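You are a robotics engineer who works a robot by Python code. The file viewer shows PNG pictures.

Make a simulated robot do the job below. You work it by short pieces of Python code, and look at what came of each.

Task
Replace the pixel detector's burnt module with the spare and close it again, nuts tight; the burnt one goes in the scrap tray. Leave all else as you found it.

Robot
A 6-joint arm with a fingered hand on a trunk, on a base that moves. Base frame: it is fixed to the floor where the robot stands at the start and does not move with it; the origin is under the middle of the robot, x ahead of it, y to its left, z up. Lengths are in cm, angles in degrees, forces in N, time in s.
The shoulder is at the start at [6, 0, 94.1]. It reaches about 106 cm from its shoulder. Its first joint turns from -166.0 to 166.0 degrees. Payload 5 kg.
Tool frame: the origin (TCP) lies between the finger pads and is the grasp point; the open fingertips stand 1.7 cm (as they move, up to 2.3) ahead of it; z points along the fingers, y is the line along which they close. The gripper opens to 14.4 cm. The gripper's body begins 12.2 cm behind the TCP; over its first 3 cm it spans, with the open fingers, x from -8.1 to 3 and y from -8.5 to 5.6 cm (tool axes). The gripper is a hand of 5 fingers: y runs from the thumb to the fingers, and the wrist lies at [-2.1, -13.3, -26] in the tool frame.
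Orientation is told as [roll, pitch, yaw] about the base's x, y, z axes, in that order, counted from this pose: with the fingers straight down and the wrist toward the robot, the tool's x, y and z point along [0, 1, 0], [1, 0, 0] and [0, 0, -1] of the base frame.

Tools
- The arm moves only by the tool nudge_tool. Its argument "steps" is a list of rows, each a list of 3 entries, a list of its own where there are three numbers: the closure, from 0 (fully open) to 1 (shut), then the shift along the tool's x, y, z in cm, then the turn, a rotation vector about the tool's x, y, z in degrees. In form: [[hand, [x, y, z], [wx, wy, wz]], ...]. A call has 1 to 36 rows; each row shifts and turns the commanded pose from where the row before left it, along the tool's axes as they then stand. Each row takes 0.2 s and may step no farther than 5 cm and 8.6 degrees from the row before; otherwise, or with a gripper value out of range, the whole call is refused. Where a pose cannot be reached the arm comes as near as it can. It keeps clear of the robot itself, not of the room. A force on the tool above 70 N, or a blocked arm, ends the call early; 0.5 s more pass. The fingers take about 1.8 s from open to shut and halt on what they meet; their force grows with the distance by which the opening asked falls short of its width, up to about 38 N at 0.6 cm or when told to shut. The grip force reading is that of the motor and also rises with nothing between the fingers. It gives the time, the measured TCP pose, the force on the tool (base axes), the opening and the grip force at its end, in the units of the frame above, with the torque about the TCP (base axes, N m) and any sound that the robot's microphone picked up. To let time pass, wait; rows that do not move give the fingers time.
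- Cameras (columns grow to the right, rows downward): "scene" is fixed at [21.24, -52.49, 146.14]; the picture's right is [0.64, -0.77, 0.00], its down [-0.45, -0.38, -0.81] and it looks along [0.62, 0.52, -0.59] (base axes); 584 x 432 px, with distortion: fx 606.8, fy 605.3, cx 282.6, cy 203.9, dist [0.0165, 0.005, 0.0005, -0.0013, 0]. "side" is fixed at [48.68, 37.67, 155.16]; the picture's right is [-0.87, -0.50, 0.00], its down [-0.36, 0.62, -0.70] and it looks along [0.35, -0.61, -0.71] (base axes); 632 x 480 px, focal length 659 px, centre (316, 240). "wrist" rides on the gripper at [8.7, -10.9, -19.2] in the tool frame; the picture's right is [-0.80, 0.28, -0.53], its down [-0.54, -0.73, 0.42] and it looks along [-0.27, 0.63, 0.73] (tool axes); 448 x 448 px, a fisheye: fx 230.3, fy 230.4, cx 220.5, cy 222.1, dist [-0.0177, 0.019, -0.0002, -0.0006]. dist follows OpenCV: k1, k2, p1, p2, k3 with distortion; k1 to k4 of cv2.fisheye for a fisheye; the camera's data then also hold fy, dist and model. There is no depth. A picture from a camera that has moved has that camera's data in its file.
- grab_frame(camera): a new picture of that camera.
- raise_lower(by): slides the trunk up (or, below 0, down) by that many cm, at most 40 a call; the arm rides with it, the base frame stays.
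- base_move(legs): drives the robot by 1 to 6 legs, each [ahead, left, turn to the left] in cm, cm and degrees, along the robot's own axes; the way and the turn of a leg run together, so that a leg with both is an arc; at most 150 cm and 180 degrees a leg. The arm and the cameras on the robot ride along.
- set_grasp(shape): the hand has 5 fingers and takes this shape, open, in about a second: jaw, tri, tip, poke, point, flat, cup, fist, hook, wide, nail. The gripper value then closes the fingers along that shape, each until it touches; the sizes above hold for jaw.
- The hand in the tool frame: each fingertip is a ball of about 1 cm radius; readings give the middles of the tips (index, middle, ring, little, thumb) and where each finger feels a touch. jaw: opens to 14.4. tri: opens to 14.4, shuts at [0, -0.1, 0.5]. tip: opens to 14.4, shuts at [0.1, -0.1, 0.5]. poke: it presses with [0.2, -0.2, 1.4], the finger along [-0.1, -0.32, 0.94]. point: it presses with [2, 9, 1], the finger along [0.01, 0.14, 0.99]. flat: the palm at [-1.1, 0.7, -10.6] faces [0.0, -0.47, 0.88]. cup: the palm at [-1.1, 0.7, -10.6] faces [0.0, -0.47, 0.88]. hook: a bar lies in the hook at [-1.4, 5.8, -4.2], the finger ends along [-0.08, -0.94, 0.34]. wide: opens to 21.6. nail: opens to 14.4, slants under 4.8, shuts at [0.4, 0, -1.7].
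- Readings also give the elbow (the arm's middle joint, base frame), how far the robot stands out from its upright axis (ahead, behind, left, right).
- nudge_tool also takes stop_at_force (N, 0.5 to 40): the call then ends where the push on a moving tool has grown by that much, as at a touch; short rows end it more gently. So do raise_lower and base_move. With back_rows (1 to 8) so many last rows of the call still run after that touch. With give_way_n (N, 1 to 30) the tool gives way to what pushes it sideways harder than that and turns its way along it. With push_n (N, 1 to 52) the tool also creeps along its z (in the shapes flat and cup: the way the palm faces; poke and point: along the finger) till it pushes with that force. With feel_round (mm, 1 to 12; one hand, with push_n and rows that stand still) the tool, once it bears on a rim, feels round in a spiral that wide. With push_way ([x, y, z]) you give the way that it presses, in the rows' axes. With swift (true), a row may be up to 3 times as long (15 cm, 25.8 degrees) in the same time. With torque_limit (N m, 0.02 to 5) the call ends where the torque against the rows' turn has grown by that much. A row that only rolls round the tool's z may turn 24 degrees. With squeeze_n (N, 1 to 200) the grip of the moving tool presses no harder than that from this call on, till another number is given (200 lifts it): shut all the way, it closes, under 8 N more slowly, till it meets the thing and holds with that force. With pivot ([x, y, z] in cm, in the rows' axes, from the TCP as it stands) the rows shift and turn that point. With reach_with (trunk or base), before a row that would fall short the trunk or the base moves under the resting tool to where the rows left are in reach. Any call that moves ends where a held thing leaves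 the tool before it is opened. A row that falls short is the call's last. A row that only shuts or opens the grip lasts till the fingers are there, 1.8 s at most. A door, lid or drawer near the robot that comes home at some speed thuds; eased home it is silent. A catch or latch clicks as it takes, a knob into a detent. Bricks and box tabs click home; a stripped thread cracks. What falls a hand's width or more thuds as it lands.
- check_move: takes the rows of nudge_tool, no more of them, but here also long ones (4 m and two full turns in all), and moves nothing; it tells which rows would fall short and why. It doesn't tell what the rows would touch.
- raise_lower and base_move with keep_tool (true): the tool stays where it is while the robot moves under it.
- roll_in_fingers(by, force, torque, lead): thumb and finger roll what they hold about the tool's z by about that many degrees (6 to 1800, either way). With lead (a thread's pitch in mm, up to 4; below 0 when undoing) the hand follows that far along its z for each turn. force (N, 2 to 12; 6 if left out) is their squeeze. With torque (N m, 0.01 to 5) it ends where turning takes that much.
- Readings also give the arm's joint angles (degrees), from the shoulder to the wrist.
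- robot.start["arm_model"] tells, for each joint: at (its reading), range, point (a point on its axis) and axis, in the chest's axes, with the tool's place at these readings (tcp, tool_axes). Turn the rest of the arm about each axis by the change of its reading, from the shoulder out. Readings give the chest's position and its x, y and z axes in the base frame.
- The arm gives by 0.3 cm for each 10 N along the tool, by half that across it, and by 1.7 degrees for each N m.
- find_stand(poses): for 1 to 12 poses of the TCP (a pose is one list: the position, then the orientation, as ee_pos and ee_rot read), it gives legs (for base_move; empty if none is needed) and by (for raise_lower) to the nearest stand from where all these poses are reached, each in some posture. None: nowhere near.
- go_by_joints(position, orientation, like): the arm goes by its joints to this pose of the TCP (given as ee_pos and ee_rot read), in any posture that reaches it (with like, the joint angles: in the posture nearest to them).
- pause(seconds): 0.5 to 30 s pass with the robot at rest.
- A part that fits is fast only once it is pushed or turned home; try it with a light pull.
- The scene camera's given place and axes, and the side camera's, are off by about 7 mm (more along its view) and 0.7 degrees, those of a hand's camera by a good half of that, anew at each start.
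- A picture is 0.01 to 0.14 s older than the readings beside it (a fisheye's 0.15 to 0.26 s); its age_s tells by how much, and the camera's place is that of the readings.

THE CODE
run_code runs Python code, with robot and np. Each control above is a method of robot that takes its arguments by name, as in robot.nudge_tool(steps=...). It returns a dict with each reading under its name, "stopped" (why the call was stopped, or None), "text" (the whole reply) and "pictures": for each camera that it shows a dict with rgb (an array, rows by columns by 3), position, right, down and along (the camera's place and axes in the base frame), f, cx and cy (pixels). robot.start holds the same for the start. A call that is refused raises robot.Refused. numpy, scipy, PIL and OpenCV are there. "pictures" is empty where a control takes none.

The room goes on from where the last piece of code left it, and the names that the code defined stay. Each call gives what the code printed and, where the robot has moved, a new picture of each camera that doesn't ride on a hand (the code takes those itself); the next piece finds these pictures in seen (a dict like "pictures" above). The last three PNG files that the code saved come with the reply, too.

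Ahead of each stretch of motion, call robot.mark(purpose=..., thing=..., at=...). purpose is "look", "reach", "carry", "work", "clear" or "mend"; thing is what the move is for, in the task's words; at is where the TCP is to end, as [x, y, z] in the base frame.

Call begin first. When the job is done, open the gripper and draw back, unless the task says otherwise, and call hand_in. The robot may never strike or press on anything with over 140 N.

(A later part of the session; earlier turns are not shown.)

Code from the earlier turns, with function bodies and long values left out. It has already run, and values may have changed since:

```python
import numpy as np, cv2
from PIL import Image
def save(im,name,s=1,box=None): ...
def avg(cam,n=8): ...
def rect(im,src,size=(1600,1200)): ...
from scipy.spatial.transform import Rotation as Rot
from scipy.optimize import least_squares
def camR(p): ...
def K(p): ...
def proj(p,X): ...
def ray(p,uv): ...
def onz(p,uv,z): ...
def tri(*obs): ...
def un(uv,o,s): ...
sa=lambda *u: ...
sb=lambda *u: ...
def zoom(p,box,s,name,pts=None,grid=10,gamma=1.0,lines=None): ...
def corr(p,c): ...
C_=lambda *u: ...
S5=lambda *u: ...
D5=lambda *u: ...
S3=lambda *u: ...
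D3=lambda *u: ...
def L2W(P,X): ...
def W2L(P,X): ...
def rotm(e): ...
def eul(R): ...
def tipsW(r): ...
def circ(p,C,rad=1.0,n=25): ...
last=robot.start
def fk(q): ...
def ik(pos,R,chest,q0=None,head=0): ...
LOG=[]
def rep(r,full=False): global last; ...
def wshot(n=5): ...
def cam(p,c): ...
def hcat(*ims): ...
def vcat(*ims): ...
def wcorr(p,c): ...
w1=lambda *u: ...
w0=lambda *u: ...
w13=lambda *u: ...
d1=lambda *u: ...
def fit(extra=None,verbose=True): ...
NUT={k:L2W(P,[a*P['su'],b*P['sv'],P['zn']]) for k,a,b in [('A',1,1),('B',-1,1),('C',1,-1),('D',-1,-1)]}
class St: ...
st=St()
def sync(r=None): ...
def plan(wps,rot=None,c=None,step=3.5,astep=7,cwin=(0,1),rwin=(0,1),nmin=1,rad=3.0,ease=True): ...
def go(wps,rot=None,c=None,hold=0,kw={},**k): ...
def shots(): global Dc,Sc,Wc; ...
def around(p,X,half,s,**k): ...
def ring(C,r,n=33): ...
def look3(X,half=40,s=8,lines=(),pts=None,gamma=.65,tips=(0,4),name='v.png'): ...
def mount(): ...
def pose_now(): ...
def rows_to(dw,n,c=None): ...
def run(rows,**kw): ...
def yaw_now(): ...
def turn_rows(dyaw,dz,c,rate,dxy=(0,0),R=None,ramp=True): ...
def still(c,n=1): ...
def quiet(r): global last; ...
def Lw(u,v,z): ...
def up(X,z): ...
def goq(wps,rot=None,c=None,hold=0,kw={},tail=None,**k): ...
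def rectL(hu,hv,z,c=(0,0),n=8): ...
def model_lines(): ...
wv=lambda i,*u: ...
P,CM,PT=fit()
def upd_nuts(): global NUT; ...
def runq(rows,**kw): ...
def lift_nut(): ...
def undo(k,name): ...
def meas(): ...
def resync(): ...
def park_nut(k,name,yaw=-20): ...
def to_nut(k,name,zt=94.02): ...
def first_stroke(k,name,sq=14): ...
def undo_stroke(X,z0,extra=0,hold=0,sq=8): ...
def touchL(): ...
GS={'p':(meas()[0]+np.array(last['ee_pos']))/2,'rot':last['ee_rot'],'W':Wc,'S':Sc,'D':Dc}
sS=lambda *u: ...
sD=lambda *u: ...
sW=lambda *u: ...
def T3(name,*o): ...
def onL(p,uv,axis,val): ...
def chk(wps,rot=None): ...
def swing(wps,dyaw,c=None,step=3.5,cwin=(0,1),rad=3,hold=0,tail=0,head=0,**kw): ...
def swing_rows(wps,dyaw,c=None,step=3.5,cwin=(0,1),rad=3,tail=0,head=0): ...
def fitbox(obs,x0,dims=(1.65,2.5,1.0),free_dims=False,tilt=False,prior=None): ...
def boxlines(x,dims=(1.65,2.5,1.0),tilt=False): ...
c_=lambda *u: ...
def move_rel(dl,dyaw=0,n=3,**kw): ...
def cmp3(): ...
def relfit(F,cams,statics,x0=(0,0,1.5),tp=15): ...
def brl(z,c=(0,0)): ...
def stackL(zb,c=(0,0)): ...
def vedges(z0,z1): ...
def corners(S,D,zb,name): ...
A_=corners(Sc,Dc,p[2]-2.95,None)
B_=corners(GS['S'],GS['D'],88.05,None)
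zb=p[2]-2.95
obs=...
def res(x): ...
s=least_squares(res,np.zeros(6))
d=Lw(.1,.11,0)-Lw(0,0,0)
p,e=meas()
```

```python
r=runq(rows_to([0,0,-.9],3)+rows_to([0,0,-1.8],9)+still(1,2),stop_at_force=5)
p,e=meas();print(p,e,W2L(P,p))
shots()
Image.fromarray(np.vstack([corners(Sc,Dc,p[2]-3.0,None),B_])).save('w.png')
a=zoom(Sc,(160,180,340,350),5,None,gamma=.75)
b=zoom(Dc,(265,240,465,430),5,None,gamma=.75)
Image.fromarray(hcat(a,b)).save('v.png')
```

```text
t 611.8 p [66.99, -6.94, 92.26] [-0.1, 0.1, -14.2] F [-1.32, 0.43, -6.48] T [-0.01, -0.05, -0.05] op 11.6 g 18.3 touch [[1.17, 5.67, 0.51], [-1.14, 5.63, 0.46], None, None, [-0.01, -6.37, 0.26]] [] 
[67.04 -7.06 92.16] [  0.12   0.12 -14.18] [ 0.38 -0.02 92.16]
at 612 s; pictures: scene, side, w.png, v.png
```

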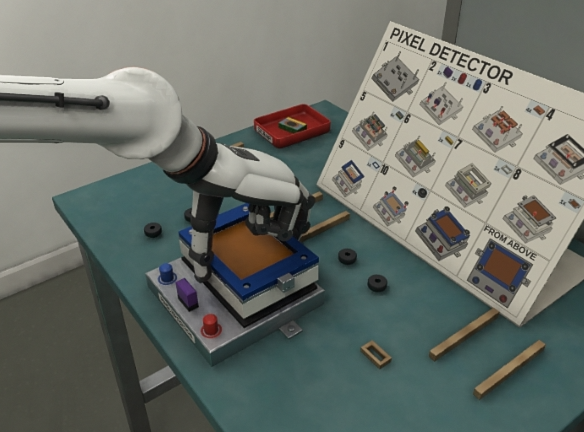

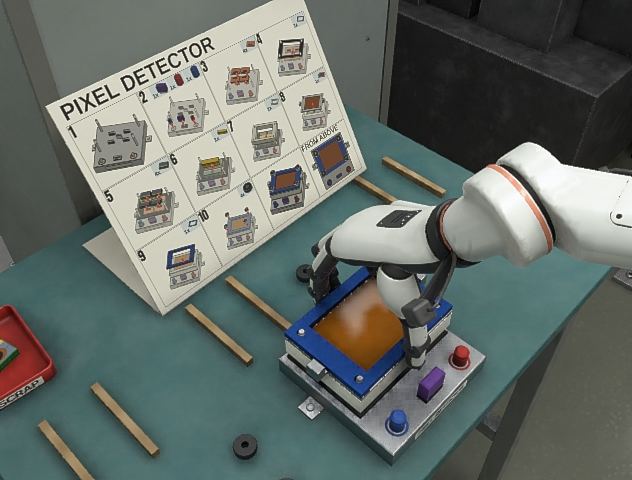

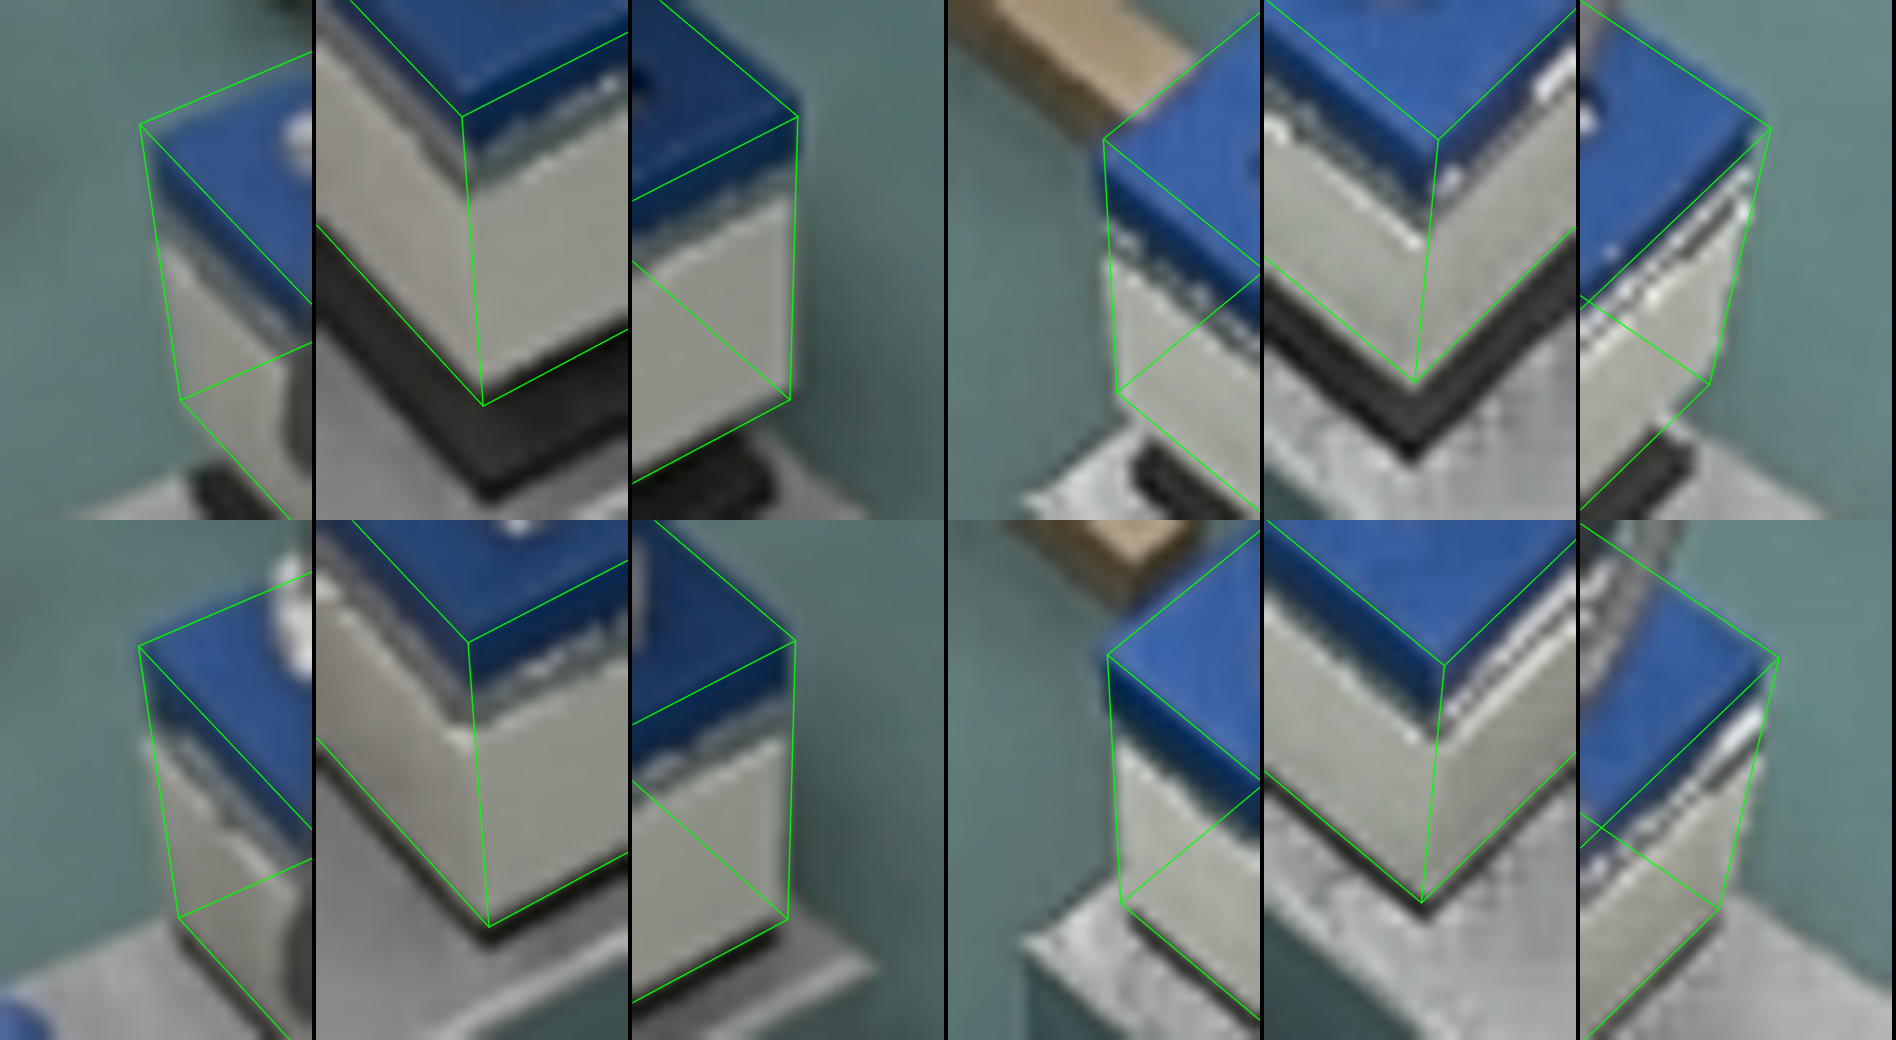

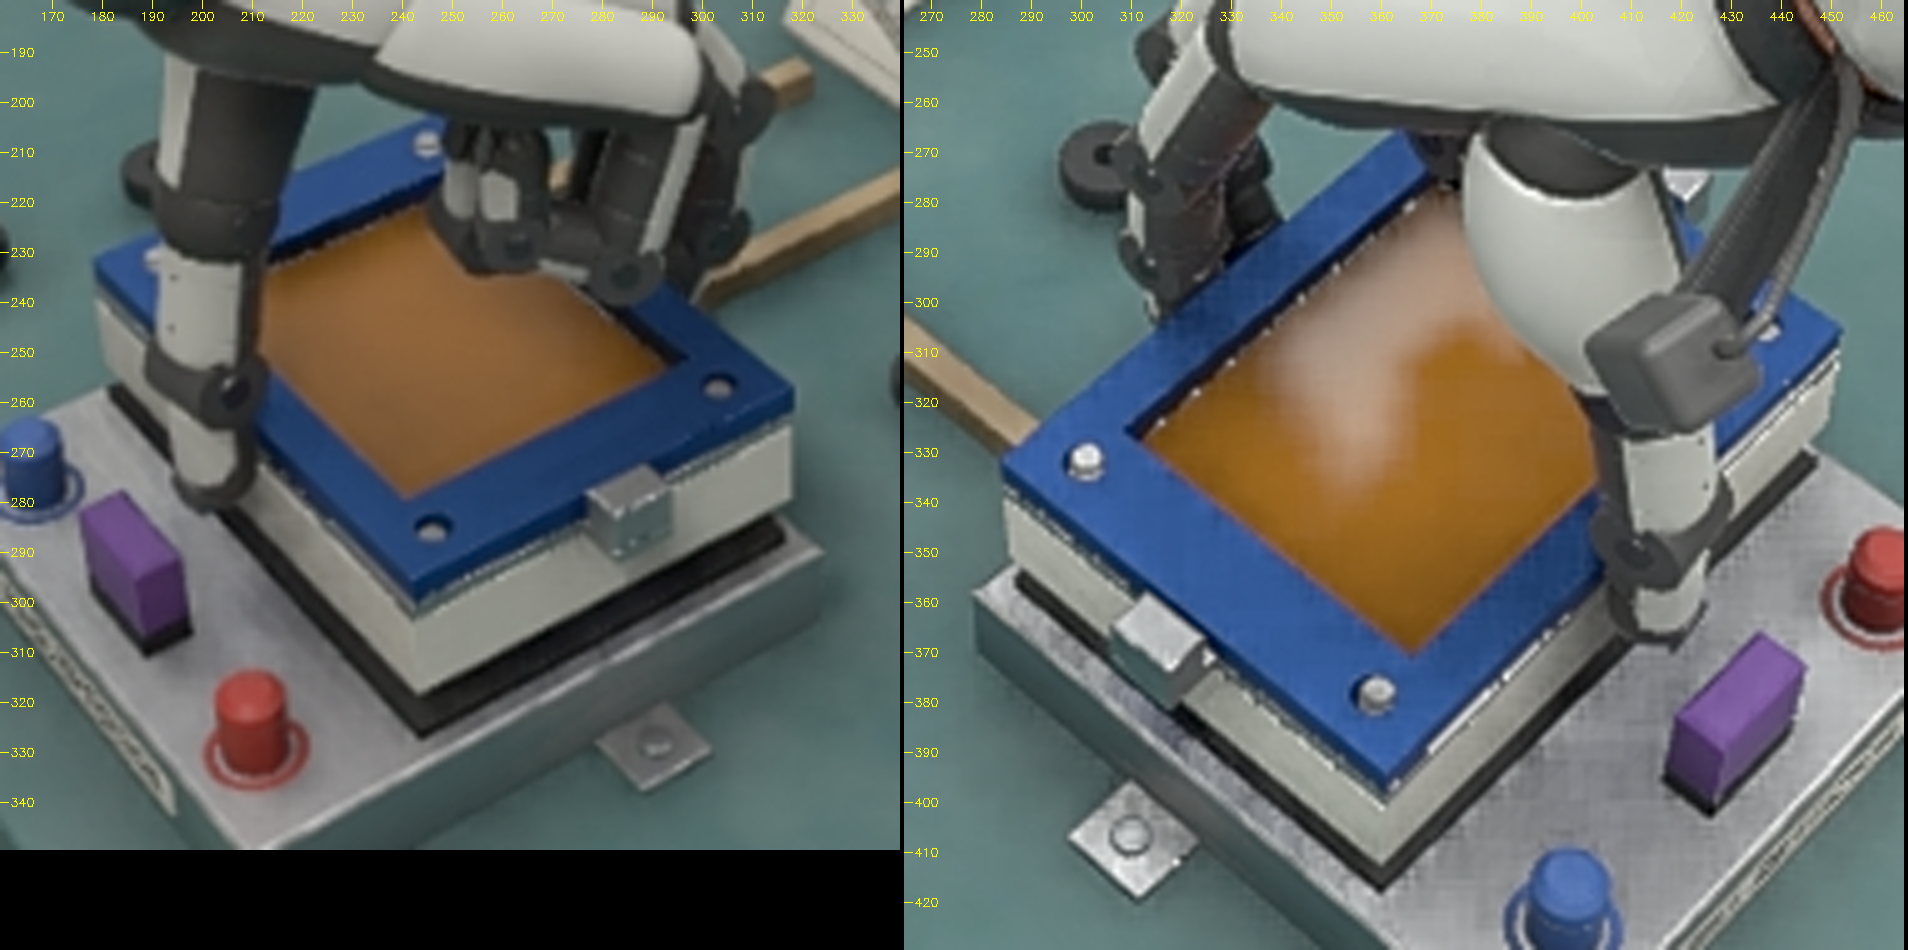

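```python
d=Lw(-.07,0,0)-Lw(0,0,0)
r=runq(rows_to([d[0],d[1],-.75],3)+rows_to([0,0,-.6],6)+still(1,2),stop_at_force=6.5)
p,e=meas();print(p,e,W2L(P,p))
shots()
Image.fromarray(np.vstack([corners(Sc,Dc,88.05,None),B_])).save('w.png')
```

```text
t 614.1 p [66.96, -6.93, 91.12] [-0.1, -0.1, -14.2] F [-2.0, 0.4, -3.6] T [0.0, -0.2, -0.05] op 11.61 g 17.4 touch [[1.16, 5.63, 0.49], [-1.27, 5.65, 0.53], None, None, [-0.01, -6.39, 0.21]] [] stopped in row 9: the force on the tool changed by as much as was aske
[67.03 -6.93 91.2 ] [  0.22  -0.13 -14.21] [ 0.33  0.1  91.2 ]
at 614 s; pictures: scene, side, w.png
```

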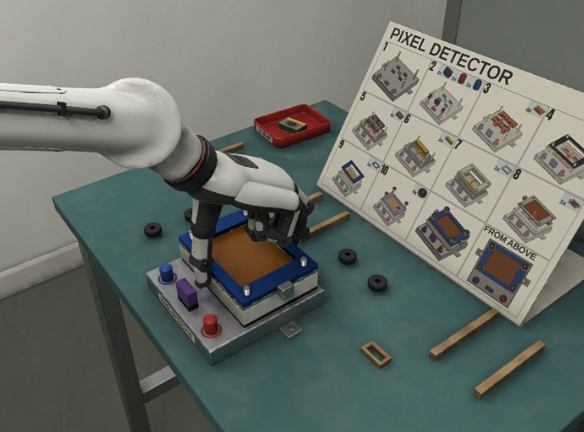

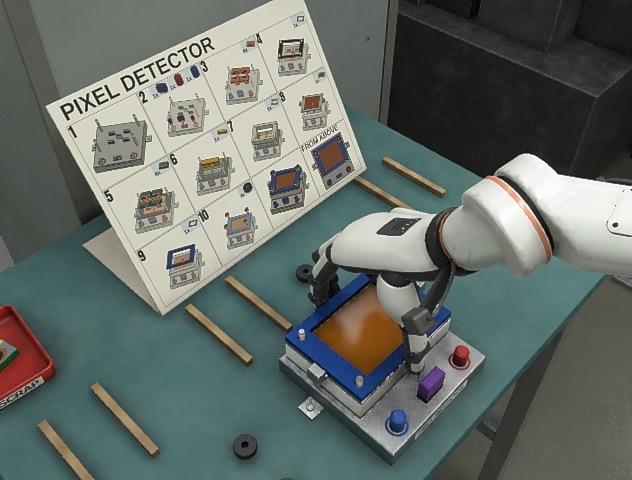

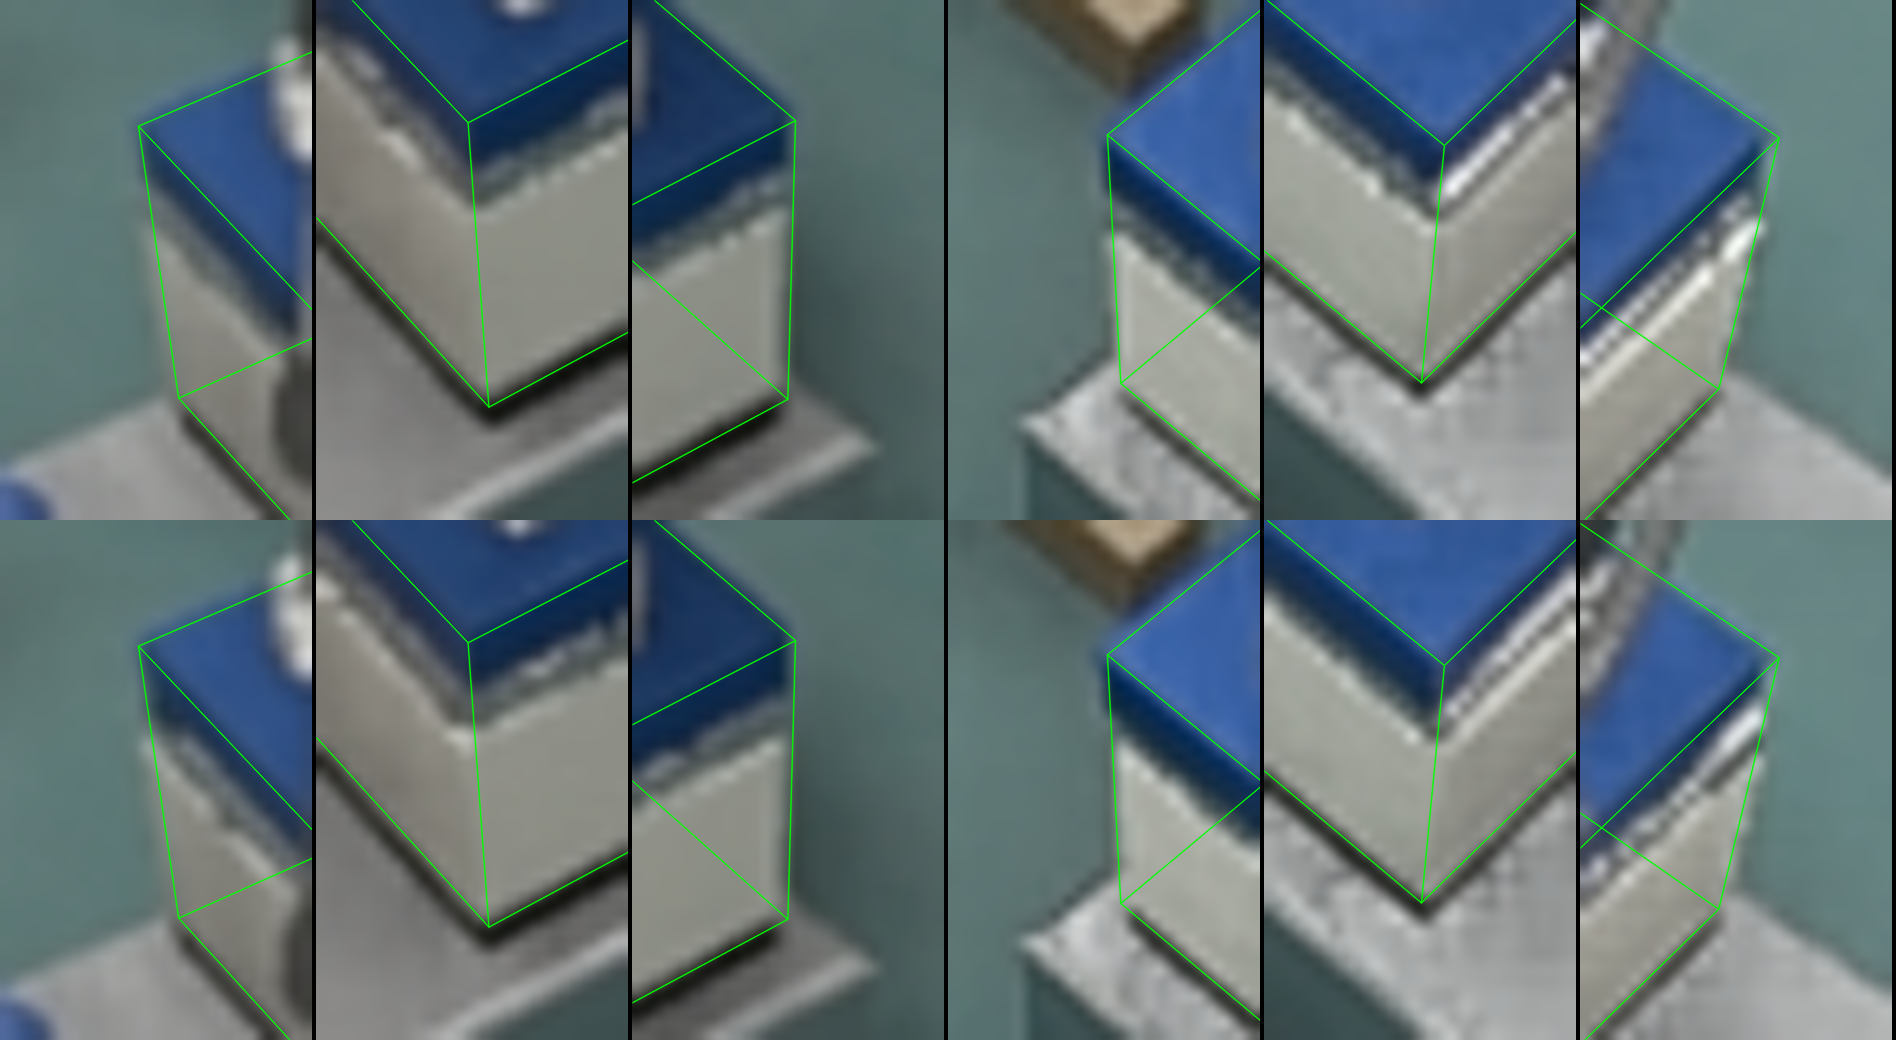

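```python
d=Lw(-.08,0,0)-Lw(0,0,0)
runq(rows_to([d[0],d[1],-.12],1)+still(1,1))
robot.mark(purpose='clear',thing='the cover stack',at=[float(v) for v in up(st.p,98)])
runq(still(.1,1))
print(last['fingertips'])
runq(rows_to([0,0,.6],2)+rows_to([0,0,2.4],3),stop_at_force=5)
runq(rows_to([0,0,4],2))
print(meas())
shots()
Image.fromarray(np.vstack([corners(Sc,Dc,88.05,None),B_])).save('w.png')
a=zoom(Sc,(160,180,340,350),5,None,gamma=.75)
b=zoom(Dc,(265,240,465,430),5,None,gamma=.75)
Image.fromarray(hcat(a,b)).save('v.png')
for i,l in enumerate(LOG[:62]): print(i,l['clock'],l['ee_pos'],l['ee_rot'][2],'op',l['opening'],'g',l['grip_force'],'F',l.get('mean force',l['force']),l['torque'],(l['stopped'] or '')[:60],[x for x in l['text'].split('\n') if 'heard' in x or 'roll' in x])
```

```text
t 614.7 p [66.91, -6.92, 91.11] [-0.1, -0.2, -14.2] F [1.7, -1.0, -2.9] T [-0.01, -0.13, -0.03] op 11.6 g 18.5 touch [[1.25, 5.62, 0.56], [-1.28, 5.6, 0.56], None, None, [0.03, -6.44, 0.21]] [] 
t 617.0 p [66.93, -6.83, 91.19] [-0.1, -0.1, -14.2] F [-0.01, 0.07, -0.47] T [0.02, 0.03, -0.03] op 13.21 g 0.0 touch [None, None, None, None, [0.08, -6.35, -1.0]] [] 
[[1.15, 7.48, 0.57], [-1.2, 7.52, 0.5], [-3.59, -1.02, -8.02], [-5.2, -1.12, -9.0], [0.01, -7.65, 0.51]]
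t 618.8 p [66.88, -7.06, 94.02] [-0.1, -0.2, -14.2] F [0.4, 0.9, -0.2] T [0.01, -0.05, 0.01] op 13.02 g 0.1 touch None [] 
t 619.7 p [66.66, -6.98, 98.12] [-0.2, -0.2, -14.2] F [-0.3, -1.0, 0.2] T [0.01, -0.01, -0.03] op 13.02 g 0.0 touch None [] 
(array([66.84, -6.98, 98.13]), array([  0.13,  -0.21, -14.22]))
0 0.9 [53.18, 7.82, 103.75] 0.0 op 14.0 g 0.0 F [-0.8, 0.3, 0.6] [0.0, 0.0, -0.02]  []
1 2.6 [68.27, 7.8, 103.77] -0.1 op 14.0 g 0.0 F [-0.4, -0.3, -0.1] [0.03, -0.02, 0.05]  []
2 4.2 [64.18, 0.76, 96.09] -14.3 op 5.07 g 5.8 F [0.5, -0.4, 0.4] [0.01, 0.0, 0.0]  []
3 6.6 [64.01, 0.78, 93.89] -14.3 op 4.07 g 0.1 F [0.0, -0.6, 0.6] [0.03, -0.01, 0.02] stopped in row 10: the force on the tool changed by as much  []
4 8.3 [63.97, 0.78, 93.84] -14.3 op 2.45 g 3.1 F [-0.58, -0.73, 1.43] [0.01, 0.03, 0.03]  []
5 73.1 [63.94, 1.08, 94.38] -23.3 op 3.37 g 0.0 F [0.3, 0.04, -0.43] [0.0, -0.02, 0.0]  ['fingers rolled: -710.0']
6 73.9 [63.87, 0.84, 93.96] -23.4 op 3.47 g 0.0 F [0.9, -0.1, 1.1] [0.03, 0.04, -0.04]  []
7 138.9 [63.94, 1.11, 94.41] -22.7 op 6.56 g 0.0 F [-0.04, -0.07, -0.2] [0.04, -0.04, 0.03]  ['fingers rolled: -540.0']
8 140.1 [63.97, 0.95, 94.17] -22.6 op 4.2 g 2.2 F [0.1, -0.2, -1.5] [-0.03, 0.02, -0.02]  []
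9 143.3 [64.13, 0.87, 94.14] 60.1 op 2.39 g 7.8 F [1.61, 2.11, -2.57] [0.01, 0.0, -0.07]  []
10 152.2 [64.09, 1.04, 94.1] 60.3 op 1.73 g 8.3 F [-1.96, 5.1, 0.76] [0.01, 0.0, 0.0]  []
11 154.5 [64.13, 0.96, 96.24] 60.1 op 1.72 g 7.5 F [-0.22, -0.14, -0.17] [-0.02, -0.06, -0.04]  []
12 158.4 [66.25, 13.19, 87.71] -19.7 op 1.74 g 8.2 F [-0.1, -0.6, -0.9] [0.02, 0.01, 0.02]  []
13 161.1 [66.34, 13.18, 86.86] -19.7 op 1.62 g 8.4 F [0.0, 0.3, 0.5] [-0.02, -0.01, -0.02] stopped in row 11: the force on the tool changed by as much  []
14 162.6 [66.35, 13.18, 86.83] -19.7 op 4.27 g 0.1 F [-0.06, -0.01, 0.32] [0.02, 0.02, 0.04]  []
15 168.3 [72.73, -1.38, 94.99] -120.3 op 4.21 g 0.0 F [-0.9, 0.6, -0.4] [0.0, 0.01, 0.0]  []
16 169.8 [72.62, -1.38, 93.93] -120.3 op 4.21 g 0.2 F [-0.4, -0.5, 0.2] [0.0, 0.02, 0.01]  []
17 175.1 [72.92, -1.31, 93.94] 64.7 op 1.58 g 14.0 F [0.9, 0.8, 2.3] [0.07, 0.0, 0.0]  []
18 183.8 [72.83, -1.18, 94.07] 64.7 op 1.72 g 8.3 F [-2.1, 2.5, 0.0] [0.08, -0.01, -0.05]  []
19 192.5 [72.76, -1.13, 94.21] 65.0 op 2.39 g 8.0 F [-0.7, 3.0, 0.9] [0.04, -0.04, -0.04]  []
20 201.1 [72.84, -1.21, 94.25] 64.9 op 2.17 g 7.8 F [-1.0, 3.4, -0.1] [0.02, 0.01, -0.03]  []
21 209.5 [72.88, -1.18, 94.22] 64.9 op 2.1 g 7.6 F [0.8, 4.6, -0.5] [0.09, 0.0, -0.03]  []
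22 218.3 [72.83, -1.16, 94.25] 64.9 op 2.32 g 8.0 F [-0.9, 4.2, -0.5] [0.02, 0.0, -0.01]  []
23 226.7 [72.89, -1.21, 94.45] 64.9 op 2.37 g 7.9 F [1.2, 3.5, 1.1] [0.02, 0.02, 0.02]  []
24 235.4 [72.61, -1.2, 94.57] 64.8 op 2.02 g 8.0 F [-3.98, 0.75, -0.08] [-0.01, 0.04, 0.0]  []
25 237.3 [72.63, -1.3, 96.27] 64.7 op 2.2 g 7.9 F [0.3, -0.2, 0.1] [-0.02, 0.01, -0.01]  []
26 241.5 [72.91, 11.47, 87.89] -20.1 op 2.15 g 8.4 F [-0.4, -0.6, -0.4] [-0.01, 0.0, 0.04]  []
27 243.8 [72.88, 11.31, 86.93] -20.1 op 2.15 g 8.3 F [-0.2, 0.1, -0.3] [0.0, 0.03, 0.0]  []
28 245.3 [72.88, 11.31, 86.93] -20.1 op 4.08 g 0.0 F [-0.14, 0.03, 0.2] [0.0, 0.01, 0.0]  []
29 250.5 [69.17, -14.69, 94.86] -124.9 op 4.08 g 0.1 F [0.2, 0.4, 0.5] [-0.02, 0.03, -0.04]  []
30 252.1 [69.57, -15.07, 93.9] -124.9 op 4.1 g 0.0 F [-0.5, -0.1, 0.8] [0.01, 0.0, -0.03]  []
31 257.4 [69.27, -14.66, 93.94] 64.8 op 2.36 g 14.2 F [1.9, 3.8, 2.5] [0.11, 0.0, 0.02]  []
32 266.3 [69.38, -14.93, 94.08] 64.8 op 1.69 g 7.8 F [4.6, 2.5, 0.5] [0.03, -0.02, -0.05]  []
33 275.9 [70.21, -15.79, 93.84] 63.4 op 1.59 g 7.7 F [32.7, -14.0, 0.4] [-0.28, -0.57, -0.88]  []
34 284.5 [68.99, -14.54, 94.02] 64.6 op 2.05 g 7.7 F [6.0, 0.3, 1.0] [0.0, -0.02, -0.01]  []
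35 293.8 [70.12, -15.65, 94.06] 62.8 op 1.42 g 8.1 F [43.8, -19.2, -0.2] [-0.41, -0.85, -1.28]  []
36 302.6 [68.57, -14.26, 94.14] 64.7 op 1.63 g 7.7 F [-1.6, -1.8, 3.4] [-0.05, -0.01, -0.08]  []
37 311.4 [69.07, -14.62, 94.15] 64.8 op 2.2 g 7.9 F [7.2, -1.3, -0.2] [-0.02, 0.01, -0.03]  []
38 321.8 [69.11, -14.69, 94.3] 64.5 op 2.05 g 8.0 F [6.39, 1.12, 0.59] [0.01, -0.06, 0.02]  []
39 324.0 [69.14, -14.46, 96.02] 64.5 op 2.02 g 4.1 F [0.5, -0.1, -0.1] [-0.02, 0.0, 0.03]  []
40 328.3 [78.38, -21.26, 87.66] -20.0 op 2.06 g 3.2 F [0.2, 0.1, -0.3] [0.0, 0.02, -0.02]  []
41 330.3 [78.53, -21.24, 86.86] -20.0 op 2.07 g 3.8 F [0.2, 0.4, 1.2] [-0.02, -0.05, -0.02]  []
42 331.8 [78.51, -21.24, 86.84] -20.0 op 4.18 g 0.5 F [-0.08, -0.15, 0.84] [-0.01, -0.01, 0.02]  []
43 337.1 [60.64, -12.71, 94.87] -124.7 op 4.02 g 0.1 F [-0.3, 0.1, 0.6] [0.01, -0.04, -0.01]  []
44 338.5 [60.67, -12.85, 93.96] -124.7 op 4.02 g 0.1 F [0.2, -0.1, 0.1] [-0.03, 0.03, 0.01]  []
45 340.0 [60.65, -12.85, 93.94] -124.7 op 1.89 g 14.6 F [-0.17, 0.22, 0.28] [-0.02, 0.01, -0.02]  []
46 344.4 [60.53, -12.48, 94.14] 65.3 op 1.89 g 14.5 F [-1.7, 6.7, 3.2] [0.12, 0.02, -0.03]  []
47 353.1 [60.13, -13.42, 93.93] -30.6 op 1.65 g 8.1 F [-4.8, -8.4, 0.3] [-0.11, -0.01, -0.07] stopped in row 21: the force on the tool changed by as much  []
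48 356.4 [60.29, -13.53, 93.99] -30.5 op 3.54 g 0.0 F [-0.44, -0.3, 0.31] [-0.01, 0.02, 0.02]  []
49 357.4 [60.96, -12.49, 94.27] -35.1 op 3.54 g 0.0 F [0.0, -1.0, -0.6] [-0.01, 0.03, 0.02]  []
50 363.8 [60.63, -12.49, 94.36] 64.8 op 2.21 g 8.3 F [-7.4, 0.0, 0.6] [-0.06, 0.05, -0.04]  []
51 373.4 [60.66, -12.53, 94.35] 64.9 op 2.01 g 8.2 F [-3.5, 3.2, 2.1] [0.06, 0.03, -0.05]  []
52 383.2 [60.61, -12.57, 94.28] 75.9 op 2.37 g 7.8 F [-4.0, -1.4, 1.0] [0.02, 0.06, -0.02]  []
53 392.9 [60.73, -12.55, 94.35] 75.6 op 2.26 g 7.5 F [-4.0, -1.9, -0.7] [0.02, 0.03, -0.03]  []
54 402.8 [60.66, -12.54, 94.36] 75.7 op 2.45 g 8.1 F [-4.0, -0.4, -1.3] [0.0, -0.02, 0.0]  []
55 412.2 [60.78, -12.46, 94.6] 75.8 op 2.57 g 8.5 F [-1.67, -1.63, 0.36] [-0.01, 0.04, -0.02]  []
56 414.3 [60.6, -12.54, 96.21] 75.7 op 2.45 g 8.3 F [-0.4, -0.5, -0.8] [0.03, 0.0, 0.03]  []
57 419.2 [79.83, -14.36, 87.86] -14.3 op 2.46 g 8.0 F [0.4, 0.7, -0.3] [0.02, -0.02, -0.01]  []
58 421.9 [79.97, -14.48, 86.72] -14.3 op 2.46 g 8.5 F [0.2, -1.4, -0.1] [0.01, 0.07, 0.01] stopped in row 9: the force on the tool changed by as much a []
59 423.4 [79.99, -14.47, 86.74] -14.2 op 4.65 g 0.0 F [-0.09, 0.03, 0.52] [0.01, -0.01, 0.0]  []
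60 426.1 [66.93, -5.26, 97.69] -14.3 op 10.06 g 0.1 F [-0.2, 0.6, -0.6] [0.05, 0.0, -0.01]  []
61 427.0 [66.94, -5.27, 97.68] -14.3 op 13.59 g 0.0 F [0.2, -0.1, -0.3] [0.0, 0.02, 0.05]  []
at 620 s; pictures: scene, side, w.png, v.png
```

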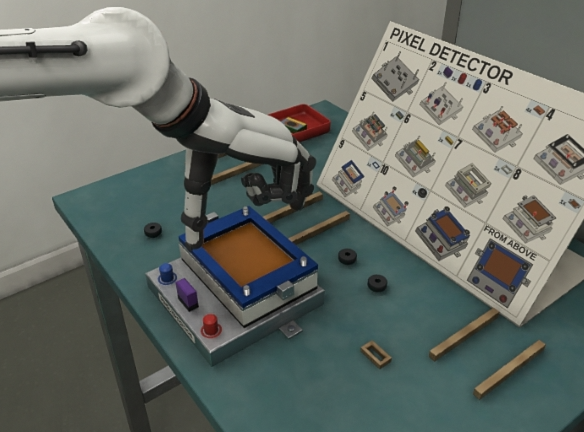

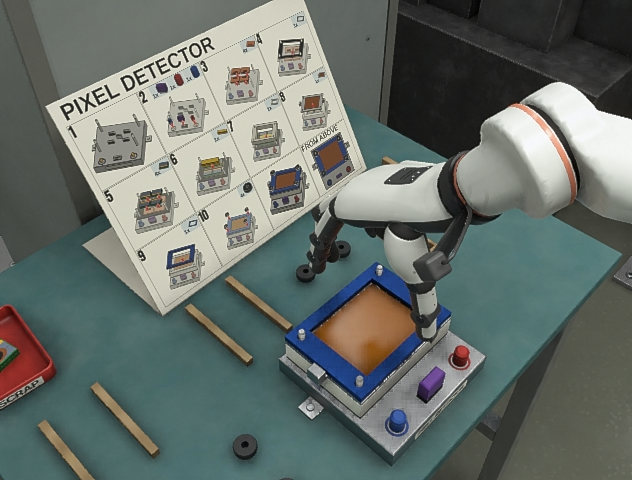

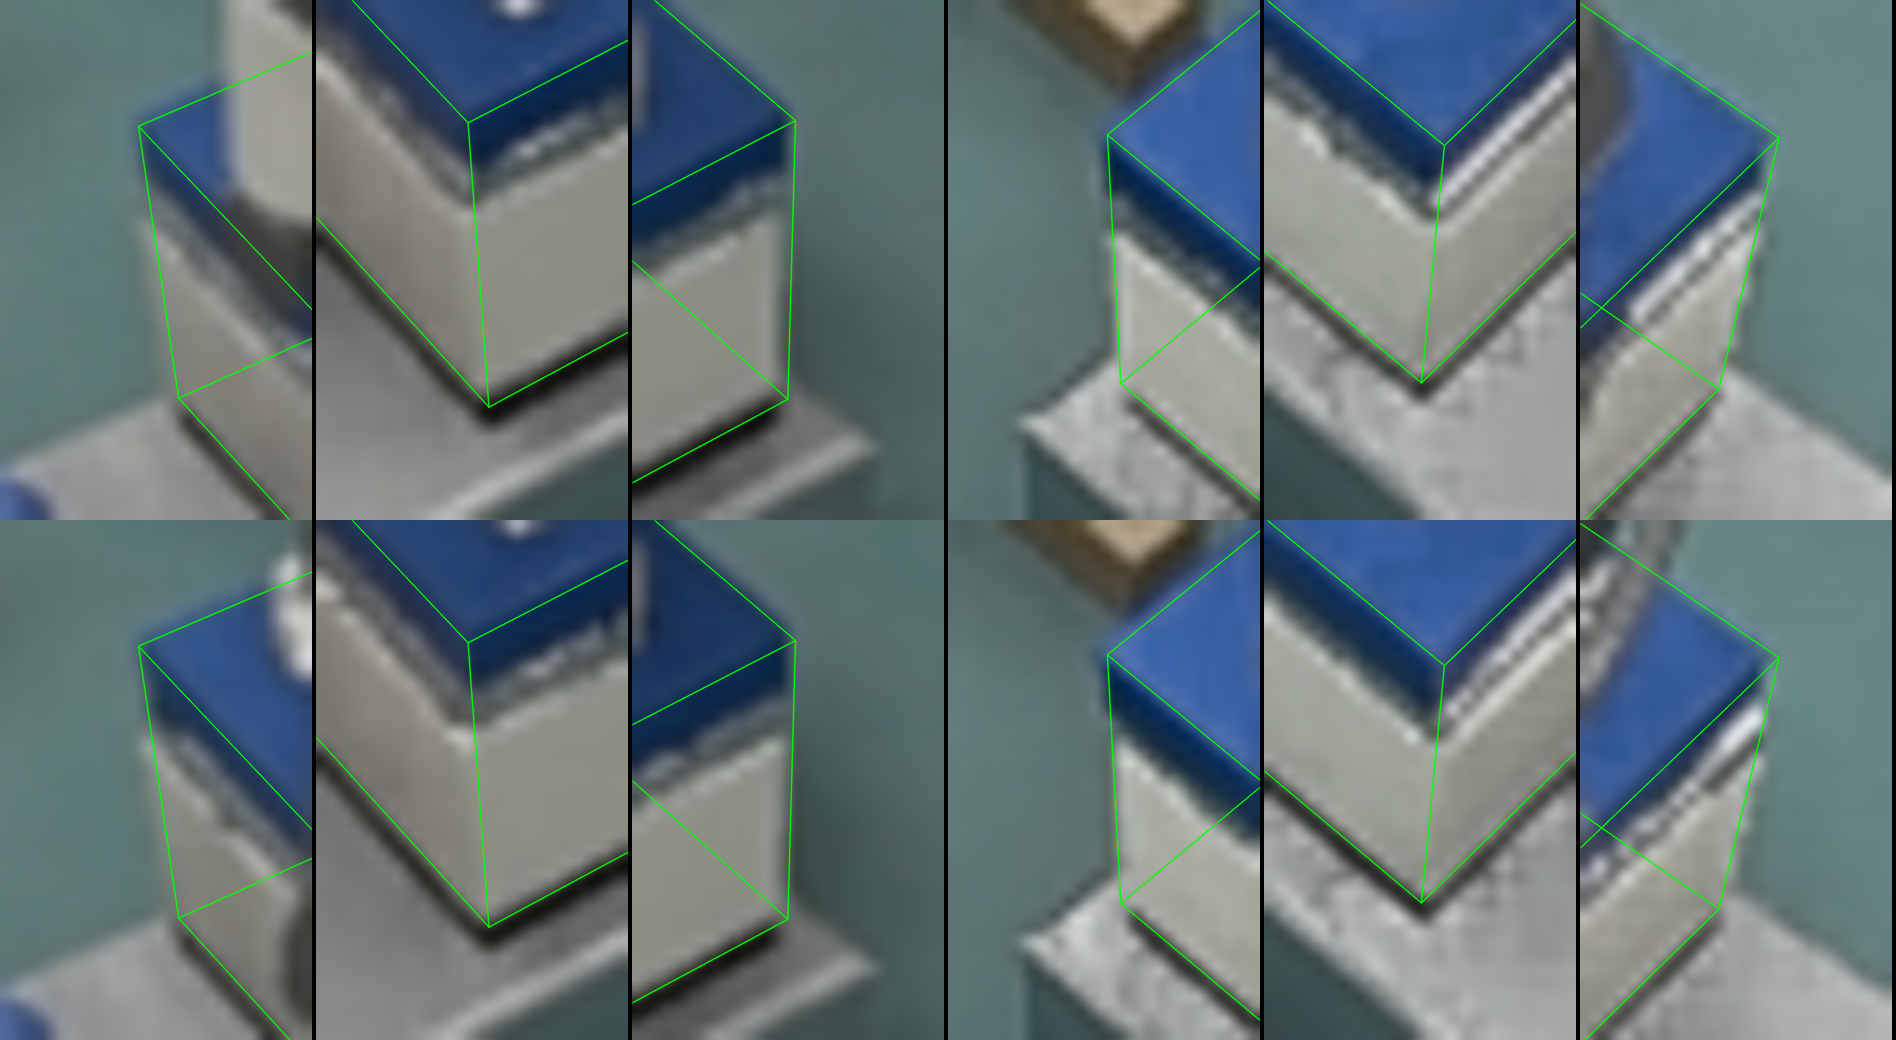

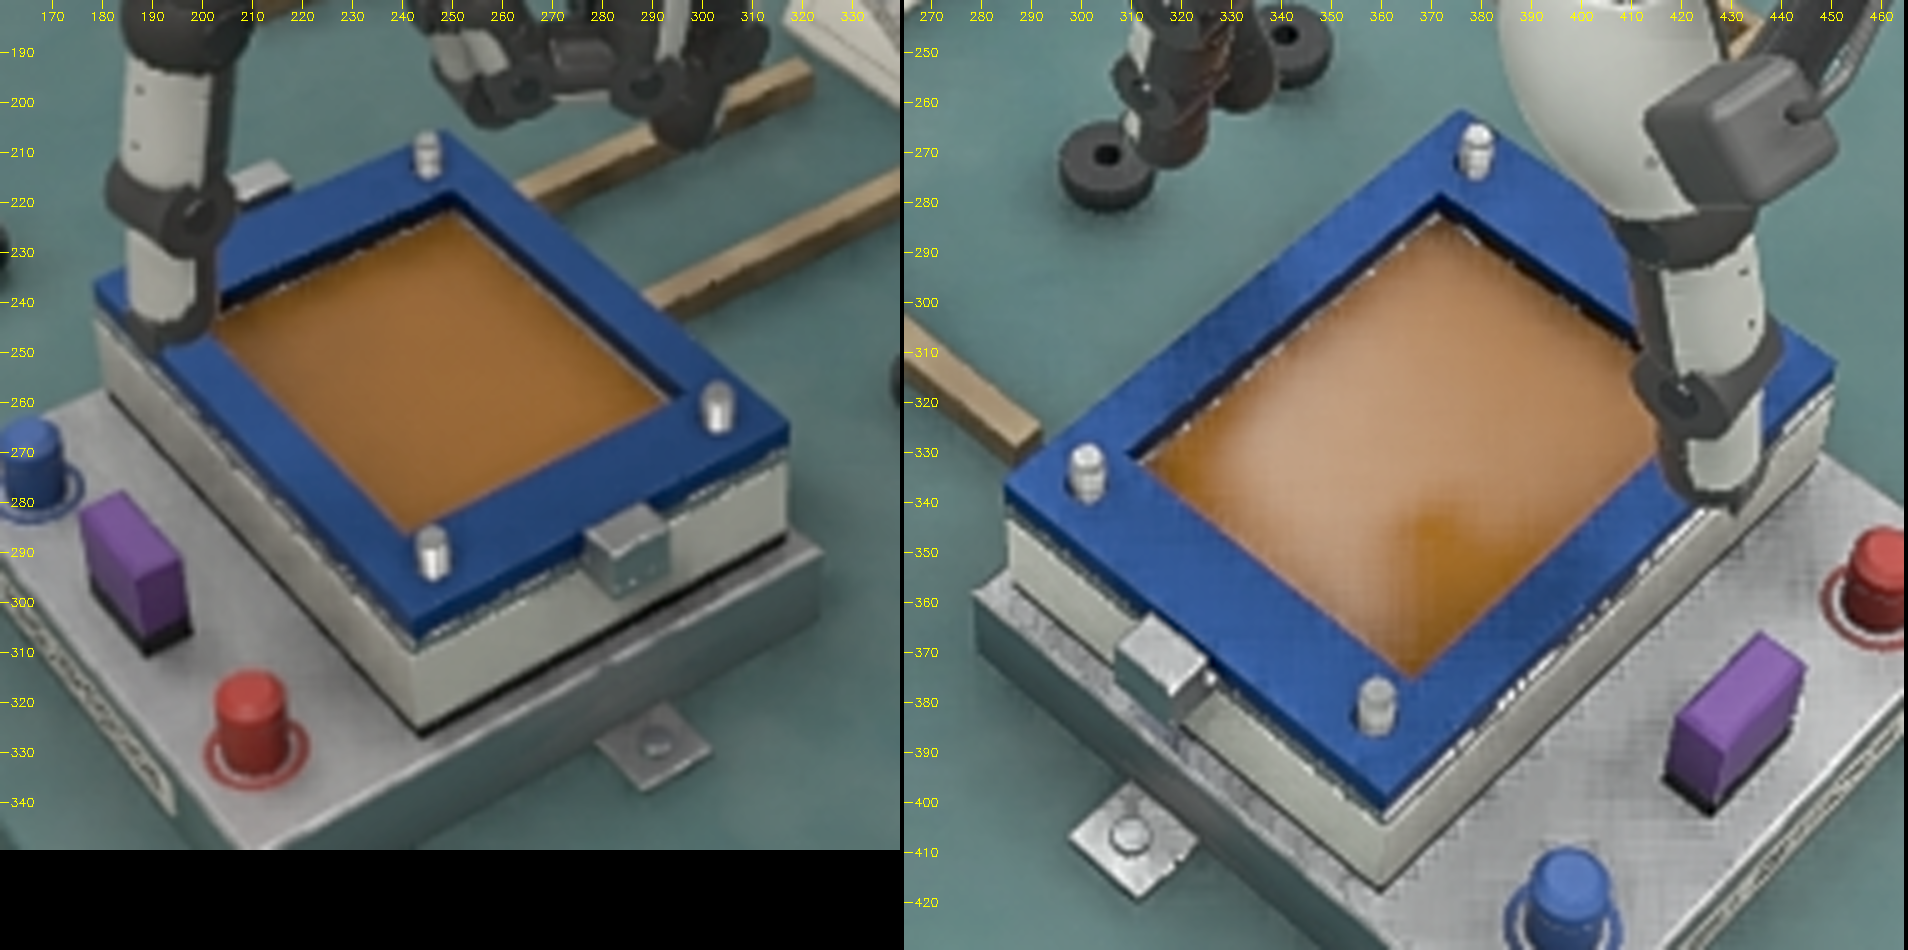

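```python
def fit_nut(c_,X0,zt=86.6,half=16,thr=None):
    """fit the dark silhouette of disc+collar"""
    q=np.round(proj(c_,up(X0,zt-.6))[0]).astype(int);h,w=c_['rgb'].shape[:2]
    x0,x1,y0,y1=max(q[0]-half,0),min(q[0]+half,w),max(q[1]-half,0),min(q[1]+half,h)
    im=c_['rgb'][y0:y1,x0:x1].astype(float);g=im[...,1]-im[...,0]
    bg=np.median(np.r_[g[0],g[-1],g[:,0],g[:,-1]]);m=np.clip(1-g/bg,0,1)
    S=8
    def sil(x):
        pts=np.vstack([ring([x[0],x[1],zt],1.3,48),ring([x[0],x[1],zt-1.0],1.3,48)])
        u=(proj(c_,pts)-[x0,y0]+.5)*S-.5
        hull=cv2.convexHull(np.round(u*16).astype(np.int32));a=np.zeros(((y1-y0)*S,(x1-x0)*S),np.uint8)
        cv2.fillConvexPoly(a,hull,255,cv2.LINE_AA,4)
        return cv2.GaussianBlur(cv2.resize(a/255.,(x1-x0,y1-y0),interpolation=cv2.INTER_AREA),(0,0),.8)
    s=least_squares(lambda x:(sil(x)-m).ravel(),np.array(X0[:2],float),diff_step=None,x_scale=.1,jac=lambda x:np.c_[(sil(x+[.04,0])-sil(x-[.04,0])).ravel()/.08,(sil(x+[0,.04])-sil(x-[0,.04])).ravel()/.08],loss='soft_l1',f_scale=.3)
    return s.x
NB={'B':[66.35,13.2],'A':[72.9,11.3],'C':[78.5,-21.25],'D':[80,-14.5]}
ims=[];ims2=[]
for k,X in NB.items():
    a=fit_nut(Sc,X);b=fit_nut(Dc,X) if k!='A' else a;print(k,a.round(2),b.round(2))
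    ims.append(around(Sc,up(X,86),16,14,gamma=.6,grid=0,lines=[ring(up(a,86.6),1.3),ring(up(a,86.6),.35)]))
    ims2.append(around(Dc,up(X,86),16,14,gamma=.6,grid=0,lines=[ring(up(b,86.6),1.3),ring(up(b,86.6),.35)]))
Image.fromarray(np.vstack([hcat(*ims),hcat(*ims2)])).save('v.png')
ims=[];ims2=[]
for k,X in NUT.items():
    L_=[ring(up(X,93.13),.28),ring(up(X,91.97),.4)]
    ims.append(around(Sc,up(X,92.5),12,18,gamma=.8,grid=0,lines=L_));ims2.append(around(Dc,up(X,92.5),12,18,gamma=.8,grid=0,lines=L_))
Image.fromarray(np.vstack([hcat(*ims),hcat(*ims2)])).save('w.png')
Image.fromarray(zoom(Wc,(0,60,448,448),3,None,gamma=.75)).save('x.png')
```

```text
B [65.92 12.82] [66.12 13.31]
box (137, 212, 169, 244) s 14
box (269, 448, 301, 480) s 14
A [72.03 10.23] [72.03 10.23]
box (175, 198, 207, 230) s 14
box (228, 431, 260, 463) s 14
C [ 77.89 -21.46] [ 78.9  -20.05]
box (362, 265, 394, 297) s 14
box (323, 232, 355, 264) s 14
D [ 79.93 -14.88] [ 80.07 -14.51]
box (329, 240, 361, 272) s 14
box (290, 258, 322, 290) s 14
box (233, 199, 257, 223) s 18
box (289, 322, 313, 346) s 18
box (180, 222, 204, 246) s 18
box (347, 369, 371, 393) s 18
box (291, 249, 315, 273) s 18
box (367, 258, 391, 282) s 18
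box (235, 278, 259, 302) s 18
box (424, 296, 448, 320) s 18
at 620 s; pictures: v.png, w.png, x.png
```

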